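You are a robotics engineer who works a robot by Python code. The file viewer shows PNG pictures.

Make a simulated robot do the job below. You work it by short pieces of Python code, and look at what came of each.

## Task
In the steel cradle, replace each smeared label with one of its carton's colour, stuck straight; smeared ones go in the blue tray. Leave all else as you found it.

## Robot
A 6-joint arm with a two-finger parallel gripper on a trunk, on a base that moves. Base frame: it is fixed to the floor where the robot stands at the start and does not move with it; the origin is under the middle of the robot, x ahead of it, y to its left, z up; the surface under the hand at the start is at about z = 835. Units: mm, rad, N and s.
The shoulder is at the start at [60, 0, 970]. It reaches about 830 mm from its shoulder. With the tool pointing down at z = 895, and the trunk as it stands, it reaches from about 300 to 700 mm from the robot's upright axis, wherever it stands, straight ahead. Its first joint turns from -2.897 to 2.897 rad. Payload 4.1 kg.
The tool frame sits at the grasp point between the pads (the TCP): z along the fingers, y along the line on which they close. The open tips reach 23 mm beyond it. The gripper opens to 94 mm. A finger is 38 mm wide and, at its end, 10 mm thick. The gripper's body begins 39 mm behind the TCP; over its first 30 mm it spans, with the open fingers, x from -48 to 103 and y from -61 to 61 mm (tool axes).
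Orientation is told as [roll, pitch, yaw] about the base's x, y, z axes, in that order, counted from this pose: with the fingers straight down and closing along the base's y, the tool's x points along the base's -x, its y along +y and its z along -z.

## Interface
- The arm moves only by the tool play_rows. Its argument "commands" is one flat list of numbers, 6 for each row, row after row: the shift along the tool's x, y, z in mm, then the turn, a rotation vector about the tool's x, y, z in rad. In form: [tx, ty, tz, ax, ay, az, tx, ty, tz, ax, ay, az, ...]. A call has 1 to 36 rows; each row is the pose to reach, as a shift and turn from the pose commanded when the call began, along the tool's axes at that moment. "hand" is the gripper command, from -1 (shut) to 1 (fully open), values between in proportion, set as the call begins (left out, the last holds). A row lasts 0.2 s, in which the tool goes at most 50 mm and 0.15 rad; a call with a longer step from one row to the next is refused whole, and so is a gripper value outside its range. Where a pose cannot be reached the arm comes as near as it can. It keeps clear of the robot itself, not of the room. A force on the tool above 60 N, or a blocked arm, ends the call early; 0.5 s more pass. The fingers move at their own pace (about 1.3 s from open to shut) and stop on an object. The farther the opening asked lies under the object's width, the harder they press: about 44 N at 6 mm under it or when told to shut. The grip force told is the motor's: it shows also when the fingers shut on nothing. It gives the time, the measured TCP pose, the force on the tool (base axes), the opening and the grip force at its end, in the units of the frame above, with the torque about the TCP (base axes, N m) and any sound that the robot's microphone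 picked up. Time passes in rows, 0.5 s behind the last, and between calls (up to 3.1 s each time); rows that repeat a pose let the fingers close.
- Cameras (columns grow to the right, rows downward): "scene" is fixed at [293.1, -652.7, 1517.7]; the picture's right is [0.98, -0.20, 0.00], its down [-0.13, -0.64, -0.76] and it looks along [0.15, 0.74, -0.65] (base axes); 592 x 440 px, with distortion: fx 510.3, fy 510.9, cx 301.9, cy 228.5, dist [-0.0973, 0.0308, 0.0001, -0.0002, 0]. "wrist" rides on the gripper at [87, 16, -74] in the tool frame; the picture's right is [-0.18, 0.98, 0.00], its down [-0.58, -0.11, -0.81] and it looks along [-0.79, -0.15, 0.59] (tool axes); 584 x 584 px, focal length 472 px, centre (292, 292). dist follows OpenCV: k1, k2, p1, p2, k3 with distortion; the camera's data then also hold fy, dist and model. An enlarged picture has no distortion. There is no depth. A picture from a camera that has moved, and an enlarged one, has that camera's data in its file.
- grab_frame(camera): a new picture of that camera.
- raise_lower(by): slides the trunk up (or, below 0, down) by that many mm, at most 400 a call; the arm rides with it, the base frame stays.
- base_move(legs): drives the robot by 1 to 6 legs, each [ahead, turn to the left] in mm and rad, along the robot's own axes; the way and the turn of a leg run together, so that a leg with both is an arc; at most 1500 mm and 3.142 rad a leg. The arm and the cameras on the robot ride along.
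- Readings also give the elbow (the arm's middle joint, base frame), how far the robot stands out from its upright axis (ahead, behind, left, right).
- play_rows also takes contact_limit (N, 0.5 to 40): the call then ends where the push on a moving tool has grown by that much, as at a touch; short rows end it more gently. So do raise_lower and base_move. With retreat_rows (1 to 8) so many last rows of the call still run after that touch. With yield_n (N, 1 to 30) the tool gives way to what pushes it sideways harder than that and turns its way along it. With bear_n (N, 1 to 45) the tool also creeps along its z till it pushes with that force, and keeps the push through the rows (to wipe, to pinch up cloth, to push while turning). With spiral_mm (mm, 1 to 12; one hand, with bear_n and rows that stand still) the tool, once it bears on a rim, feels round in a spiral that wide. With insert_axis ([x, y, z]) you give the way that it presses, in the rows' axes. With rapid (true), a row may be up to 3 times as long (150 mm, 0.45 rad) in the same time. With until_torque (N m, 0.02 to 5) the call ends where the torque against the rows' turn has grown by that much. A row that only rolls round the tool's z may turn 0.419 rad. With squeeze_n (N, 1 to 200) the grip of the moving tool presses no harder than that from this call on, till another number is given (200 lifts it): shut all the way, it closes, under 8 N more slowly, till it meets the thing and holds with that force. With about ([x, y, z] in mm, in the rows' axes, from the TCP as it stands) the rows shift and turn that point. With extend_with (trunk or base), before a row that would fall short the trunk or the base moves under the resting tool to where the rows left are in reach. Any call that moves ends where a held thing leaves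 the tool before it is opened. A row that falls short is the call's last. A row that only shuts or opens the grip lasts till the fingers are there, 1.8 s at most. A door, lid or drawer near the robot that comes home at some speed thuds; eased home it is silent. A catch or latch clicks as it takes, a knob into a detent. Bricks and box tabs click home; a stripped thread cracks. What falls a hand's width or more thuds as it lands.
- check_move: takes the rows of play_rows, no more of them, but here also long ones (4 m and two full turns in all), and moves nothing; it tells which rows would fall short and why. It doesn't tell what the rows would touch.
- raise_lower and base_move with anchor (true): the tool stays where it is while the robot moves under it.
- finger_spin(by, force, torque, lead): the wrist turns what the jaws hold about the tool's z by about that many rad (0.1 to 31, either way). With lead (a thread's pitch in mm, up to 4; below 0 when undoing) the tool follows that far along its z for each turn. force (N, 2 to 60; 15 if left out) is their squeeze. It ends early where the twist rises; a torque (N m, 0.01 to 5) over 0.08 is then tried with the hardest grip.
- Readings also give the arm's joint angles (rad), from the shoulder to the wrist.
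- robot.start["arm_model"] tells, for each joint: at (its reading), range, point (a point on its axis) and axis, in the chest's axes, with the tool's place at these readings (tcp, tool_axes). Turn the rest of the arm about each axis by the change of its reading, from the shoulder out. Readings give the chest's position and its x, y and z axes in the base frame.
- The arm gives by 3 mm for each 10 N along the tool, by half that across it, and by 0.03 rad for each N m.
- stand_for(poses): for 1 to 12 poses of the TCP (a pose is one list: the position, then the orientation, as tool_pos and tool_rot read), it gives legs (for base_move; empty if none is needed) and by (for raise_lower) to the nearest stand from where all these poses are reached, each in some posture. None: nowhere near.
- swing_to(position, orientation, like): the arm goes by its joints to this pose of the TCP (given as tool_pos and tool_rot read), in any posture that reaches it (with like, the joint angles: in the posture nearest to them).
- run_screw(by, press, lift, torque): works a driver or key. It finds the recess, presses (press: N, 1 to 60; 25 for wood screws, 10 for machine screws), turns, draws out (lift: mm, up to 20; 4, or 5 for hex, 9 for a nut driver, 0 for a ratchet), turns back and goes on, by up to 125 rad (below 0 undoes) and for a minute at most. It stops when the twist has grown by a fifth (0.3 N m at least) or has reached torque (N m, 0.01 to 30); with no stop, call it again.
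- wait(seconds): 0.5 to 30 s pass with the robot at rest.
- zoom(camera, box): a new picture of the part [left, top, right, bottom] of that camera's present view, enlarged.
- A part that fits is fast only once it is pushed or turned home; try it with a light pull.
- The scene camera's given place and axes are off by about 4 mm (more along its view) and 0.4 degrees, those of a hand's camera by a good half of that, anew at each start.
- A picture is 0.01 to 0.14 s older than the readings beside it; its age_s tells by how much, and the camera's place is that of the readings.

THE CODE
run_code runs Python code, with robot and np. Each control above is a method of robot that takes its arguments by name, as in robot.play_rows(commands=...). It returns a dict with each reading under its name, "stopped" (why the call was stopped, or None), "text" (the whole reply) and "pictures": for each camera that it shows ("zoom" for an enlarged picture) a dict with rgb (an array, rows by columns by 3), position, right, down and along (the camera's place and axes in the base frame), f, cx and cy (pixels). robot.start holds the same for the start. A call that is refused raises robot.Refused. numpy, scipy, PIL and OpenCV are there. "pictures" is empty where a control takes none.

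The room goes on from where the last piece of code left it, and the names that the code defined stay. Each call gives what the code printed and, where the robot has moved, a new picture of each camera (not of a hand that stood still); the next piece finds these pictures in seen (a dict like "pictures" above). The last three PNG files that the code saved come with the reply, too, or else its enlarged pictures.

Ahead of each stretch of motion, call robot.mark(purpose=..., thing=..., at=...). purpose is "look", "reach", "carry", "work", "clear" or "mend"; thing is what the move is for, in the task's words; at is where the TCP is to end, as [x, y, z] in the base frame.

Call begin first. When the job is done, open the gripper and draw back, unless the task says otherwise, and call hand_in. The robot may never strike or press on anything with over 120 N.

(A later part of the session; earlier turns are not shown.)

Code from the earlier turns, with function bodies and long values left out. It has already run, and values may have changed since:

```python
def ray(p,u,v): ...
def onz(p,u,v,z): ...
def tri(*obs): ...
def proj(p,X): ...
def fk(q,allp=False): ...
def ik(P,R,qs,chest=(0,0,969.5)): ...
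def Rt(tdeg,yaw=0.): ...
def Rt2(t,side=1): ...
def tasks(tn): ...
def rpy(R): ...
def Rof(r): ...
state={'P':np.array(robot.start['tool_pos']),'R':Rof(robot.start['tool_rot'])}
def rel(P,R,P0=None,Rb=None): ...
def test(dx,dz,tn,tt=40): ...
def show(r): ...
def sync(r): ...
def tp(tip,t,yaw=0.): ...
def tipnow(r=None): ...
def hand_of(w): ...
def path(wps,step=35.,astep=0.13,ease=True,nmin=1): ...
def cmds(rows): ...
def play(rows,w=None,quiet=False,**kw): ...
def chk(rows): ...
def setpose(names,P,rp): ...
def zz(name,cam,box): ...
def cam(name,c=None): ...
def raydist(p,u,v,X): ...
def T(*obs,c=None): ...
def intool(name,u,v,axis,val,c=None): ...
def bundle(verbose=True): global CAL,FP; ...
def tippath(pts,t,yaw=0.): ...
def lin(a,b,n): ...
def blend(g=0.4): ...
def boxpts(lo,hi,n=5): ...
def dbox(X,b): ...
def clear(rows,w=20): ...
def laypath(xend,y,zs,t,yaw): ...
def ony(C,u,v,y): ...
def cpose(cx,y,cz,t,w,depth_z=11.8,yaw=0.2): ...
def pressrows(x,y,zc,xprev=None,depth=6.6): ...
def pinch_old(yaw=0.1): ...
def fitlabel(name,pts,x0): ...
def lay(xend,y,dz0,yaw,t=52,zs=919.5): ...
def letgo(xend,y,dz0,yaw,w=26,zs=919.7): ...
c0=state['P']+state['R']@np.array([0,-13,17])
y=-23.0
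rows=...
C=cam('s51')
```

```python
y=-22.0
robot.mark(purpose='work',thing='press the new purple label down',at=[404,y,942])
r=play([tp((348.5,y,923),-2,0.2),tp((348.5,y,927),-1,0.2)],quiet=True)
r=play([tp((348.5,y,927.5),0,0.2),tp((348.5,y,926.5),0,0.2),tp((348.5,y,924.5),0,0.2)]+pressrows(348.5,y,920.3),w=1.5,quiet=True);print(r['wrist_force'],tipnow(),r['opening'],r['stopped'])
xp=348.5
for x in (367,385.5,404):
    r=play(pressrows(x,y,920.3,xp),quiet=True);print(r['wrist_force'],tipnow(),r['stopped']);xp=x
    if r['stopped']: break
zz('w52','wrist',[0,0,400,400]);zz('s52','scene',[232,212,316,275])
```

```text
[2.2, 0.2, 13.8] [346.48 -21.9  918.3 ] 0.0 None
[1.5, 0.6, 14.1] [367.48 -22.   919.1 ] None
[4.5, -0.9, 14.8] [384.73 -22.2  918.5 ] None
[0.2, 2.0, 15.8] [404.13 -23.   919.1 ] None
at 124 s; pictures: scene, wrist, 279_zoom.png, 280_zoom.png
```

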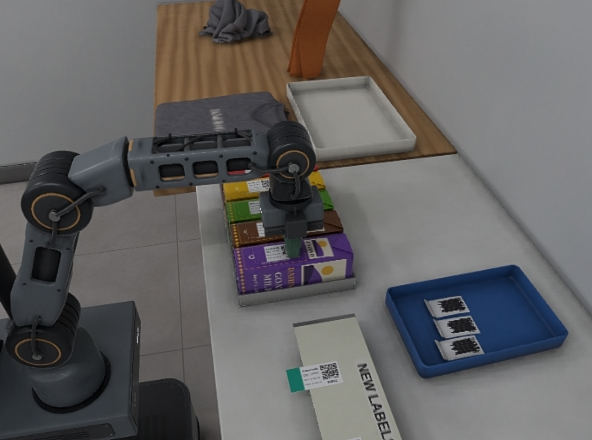

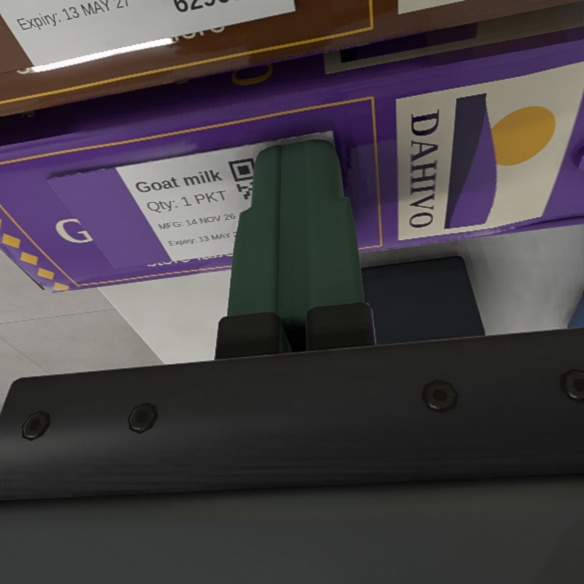

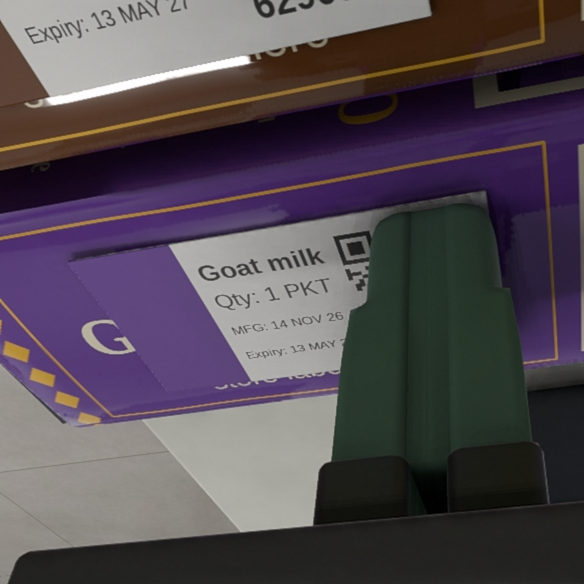

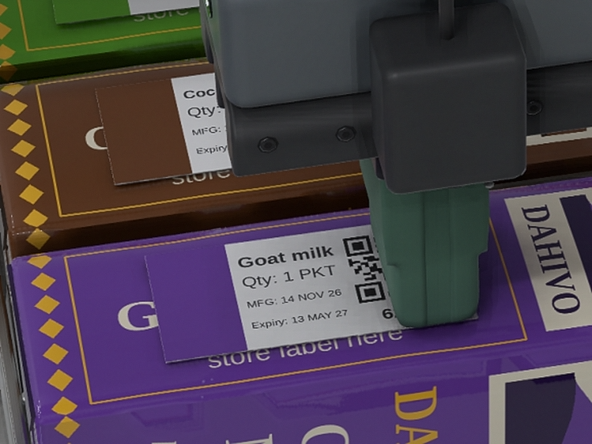

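```python
goal=tp((370,190,1040),0,0.2)
rows=[tp((404,-22,926),0,0.2)]
sP,sR=state['P'],state['R'];state['P'],state['R']=rows[0]
rows+=path([tp((400,-5,975),0,0.2),goal],step=40)
state['P'],state['R']=sP,sR
robot.mark(purpose='clear',thing='relabelled cartons in the steel cradle',at=list(map(float,goal[0])))
if chk(rows):
    r=play(rows[:2],quiet=True)
    r=play(rows[2:],w=94.2)
zz('s53a','scene',[218,148,318,223]);zz('s53b','scene',[228,205,333,284]);zz('s53c','scene',[205,140,585,425])
```

```text
10 rows: would fall short: row 9, 10 (row 9: joint 5 at its end (1 is at the shoulder); short by 24.0 mm and 0.0 rad; the last pose is in reach with the trunk moved by 100.0 mm; with extend_with the robot look
at 124 s; pictures: scene, wrist, 283_zoom.png, 284_zoom.png, 285_zoom.png
```

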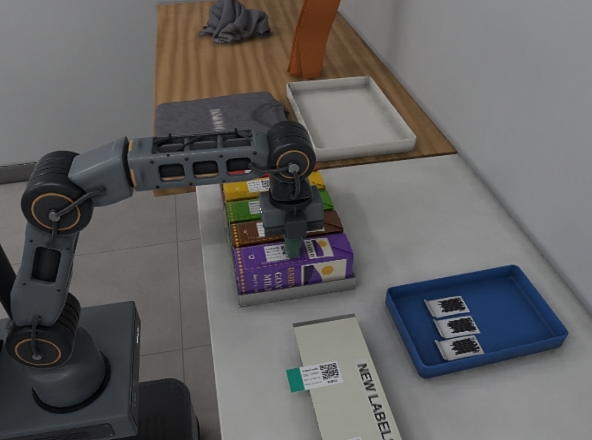

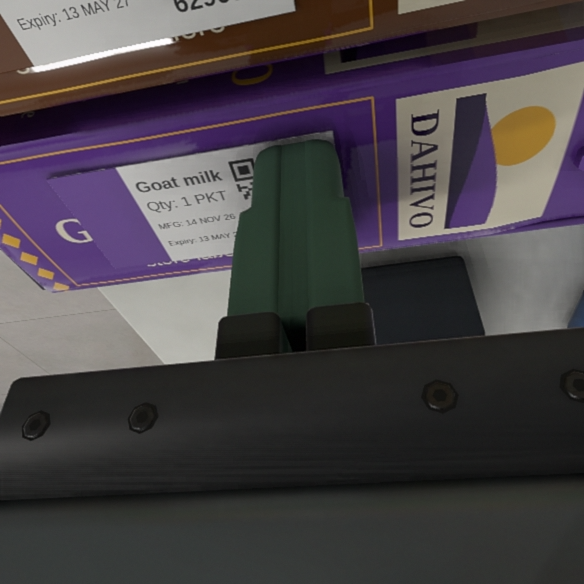

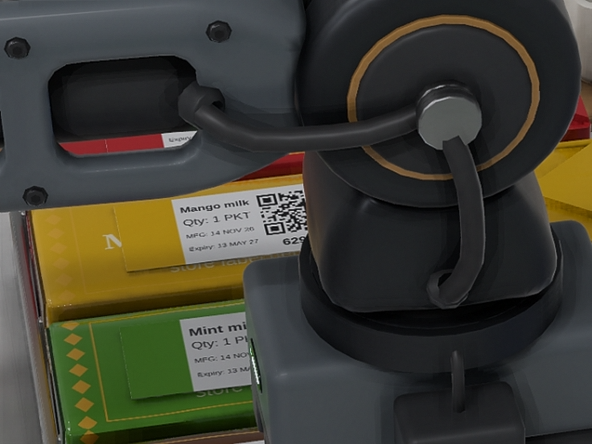

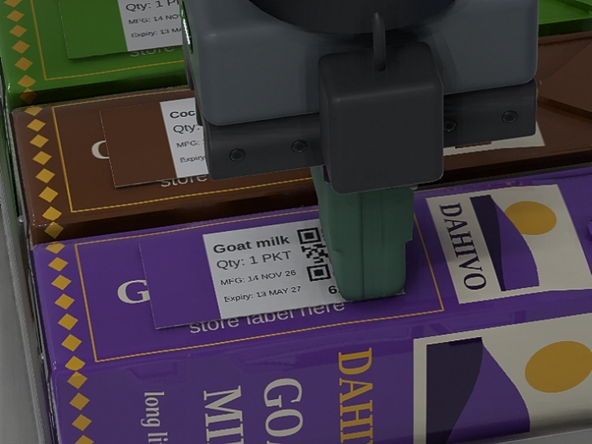

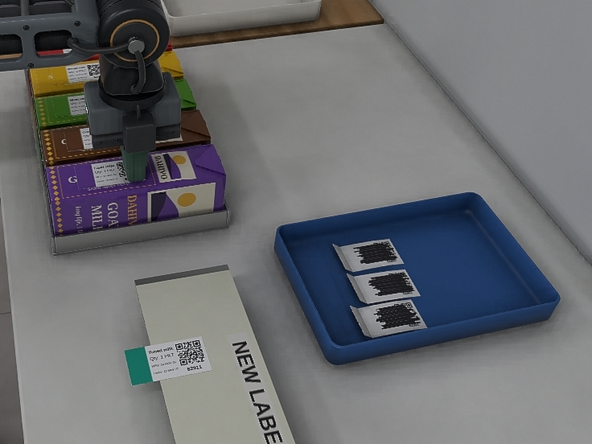

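```python
goal=tp((340,180,1035),15,0.2)
rows=[tp((404,-22,926),0,0.2)]
sP,sR=state['P'],state['R'];state['P'],state['R']=rows[0]
rows+=path([tp((398,-5,975),3,0.2),goal],step=40)
state['P'],state['R']=sP,sR
robot.mark(purpose='clear',thing='relabelled cartons in the steel cradle',at=list(map(float,goal[0])))
if chk(rows):
    r=play(rows[:2],quiet=True)
    r=play(rows[2:],w=94.2)
    zz('s53a','scene',[218,148,318,223]);zz('s53b','scene',[228,205,333,284]);zz('s53c','scene',[205,140,585,425])
```

```text
10 rows: every row is in reach
t 127.3 pos [333.0, 180.0, 1058.1] rot [0.26, -0.002, -1.566] F [0.7, 0.5, 0.1] T [0.03, 0.0, 0.02] open 94.4 ff 0.0 q [-0.487, 0.122, 0.0, 1.154, -0.12, 1.635, 2.032] stop None
   | joints allow a turn about the tool's z of: [0.873, -4.887]
   tip [ 338.91  179.98 1035.87] dev [-1.05  0.02  0.88] [-0.12  0.1   0.07]
at 127 s; pictures: scene, wrist, 290_zoom.png, 291_zoom.png, 292_zoom.png
```

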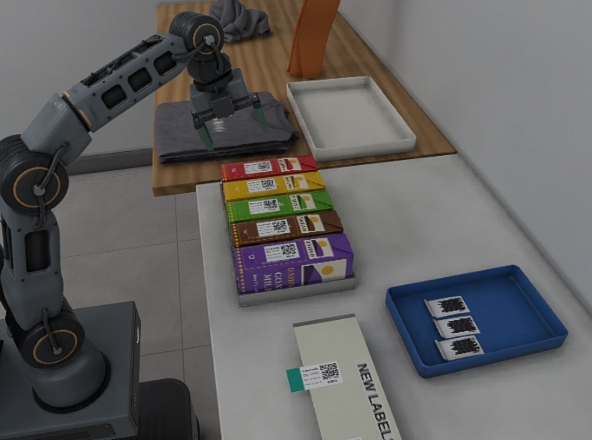

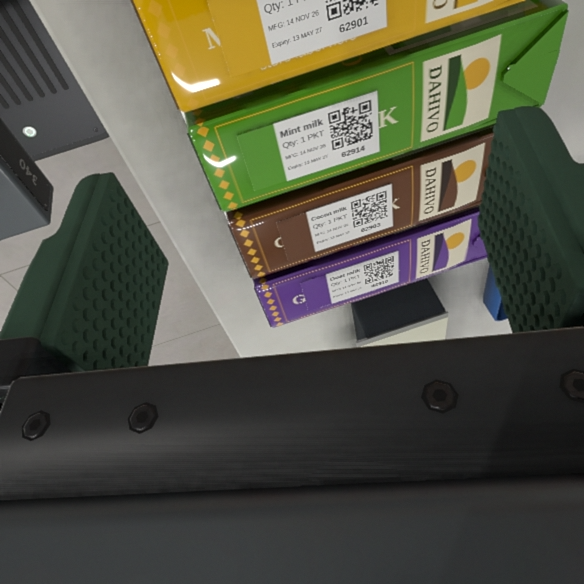

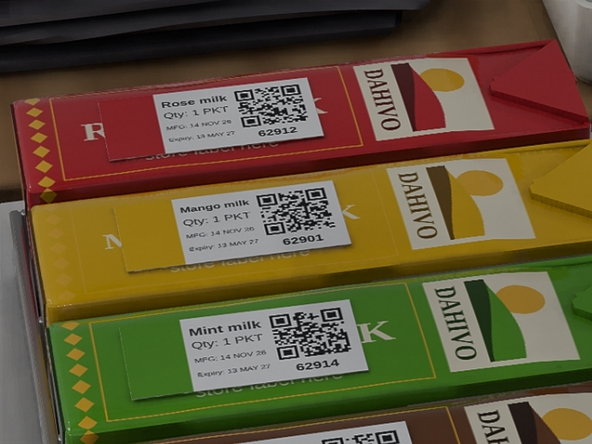

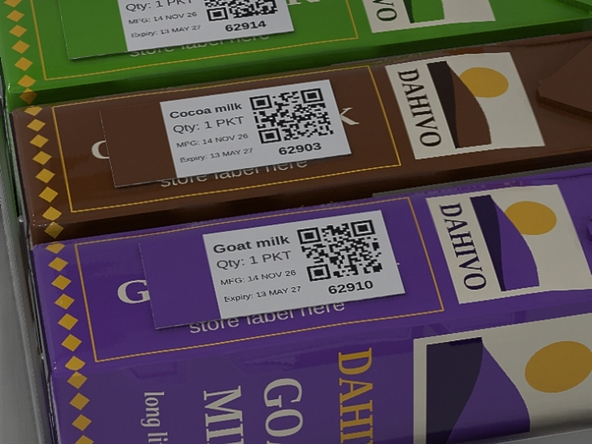

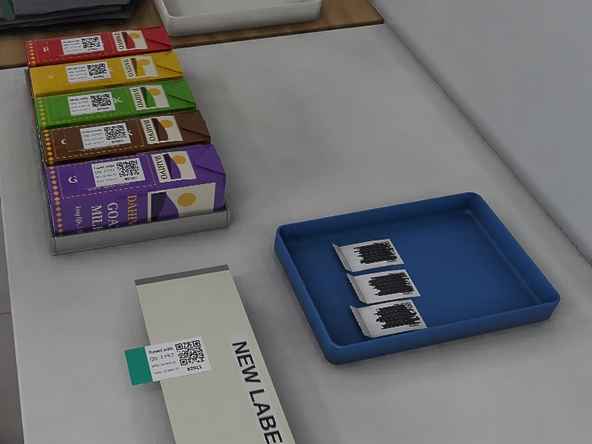

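```python
def ang(n,a,b,z):
    C=cam(n);d=onz(C,*b,z)-onz(C,*a,z);return round(float(np.degrees(np.arctan2(d[1],d[0]))),1)
print('red',ang('s53a',(108,160),(324,136),919.8),ang('s53a',(153,95),(307,78),919.8),'frame',ang('s53a',(67,175),(363,145),918.2))
print('yellow (untouched)',ang('s53a',(127,272),(351,244),919.8))
print('green',ang('s53a',(132,401),(368,370),919.8),ang('s53a',(179,320),(349,299),919.8),'frame',ang('s53a',(108,422),(437,378),918.2),ang('s53a',(89,323),(407,283),918.2))
print('purple',ang('s53b',(156,329),(406,291),919.8),ang('s53b',(203,235),(381,209),919.8),'frame',ang('s53b',(96,362),(444,310),918.2))
zz('w54','wrist',[230,70,430,270]);zz('w54b','wrist',[260,190,420,350])
```

```text
red -0.2 0.0 frame -1.2
yellow (untouched) 0.6
green 0.5 0.2 frame 0.6 0.4
purple 0.9 0.8 frame 0.6
at 127 s; pictures: 294_zoom.png, 295_zoom.png
```

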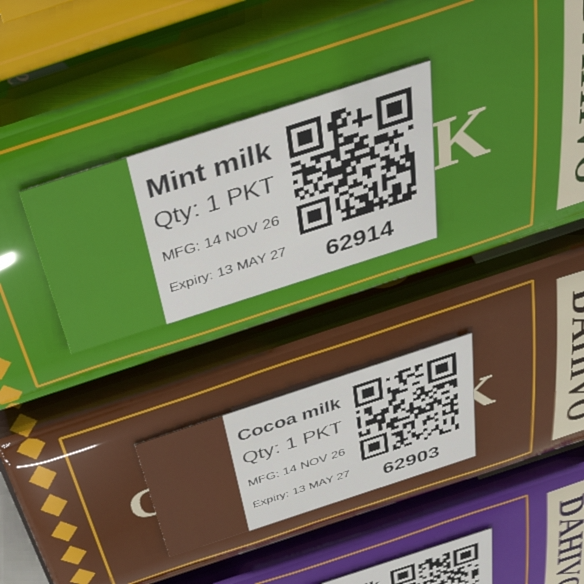

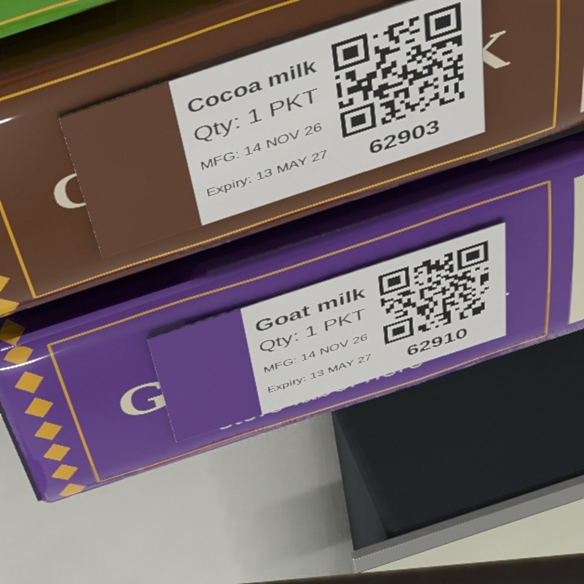

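Request:
hand_in()

```text
Handed in.
```

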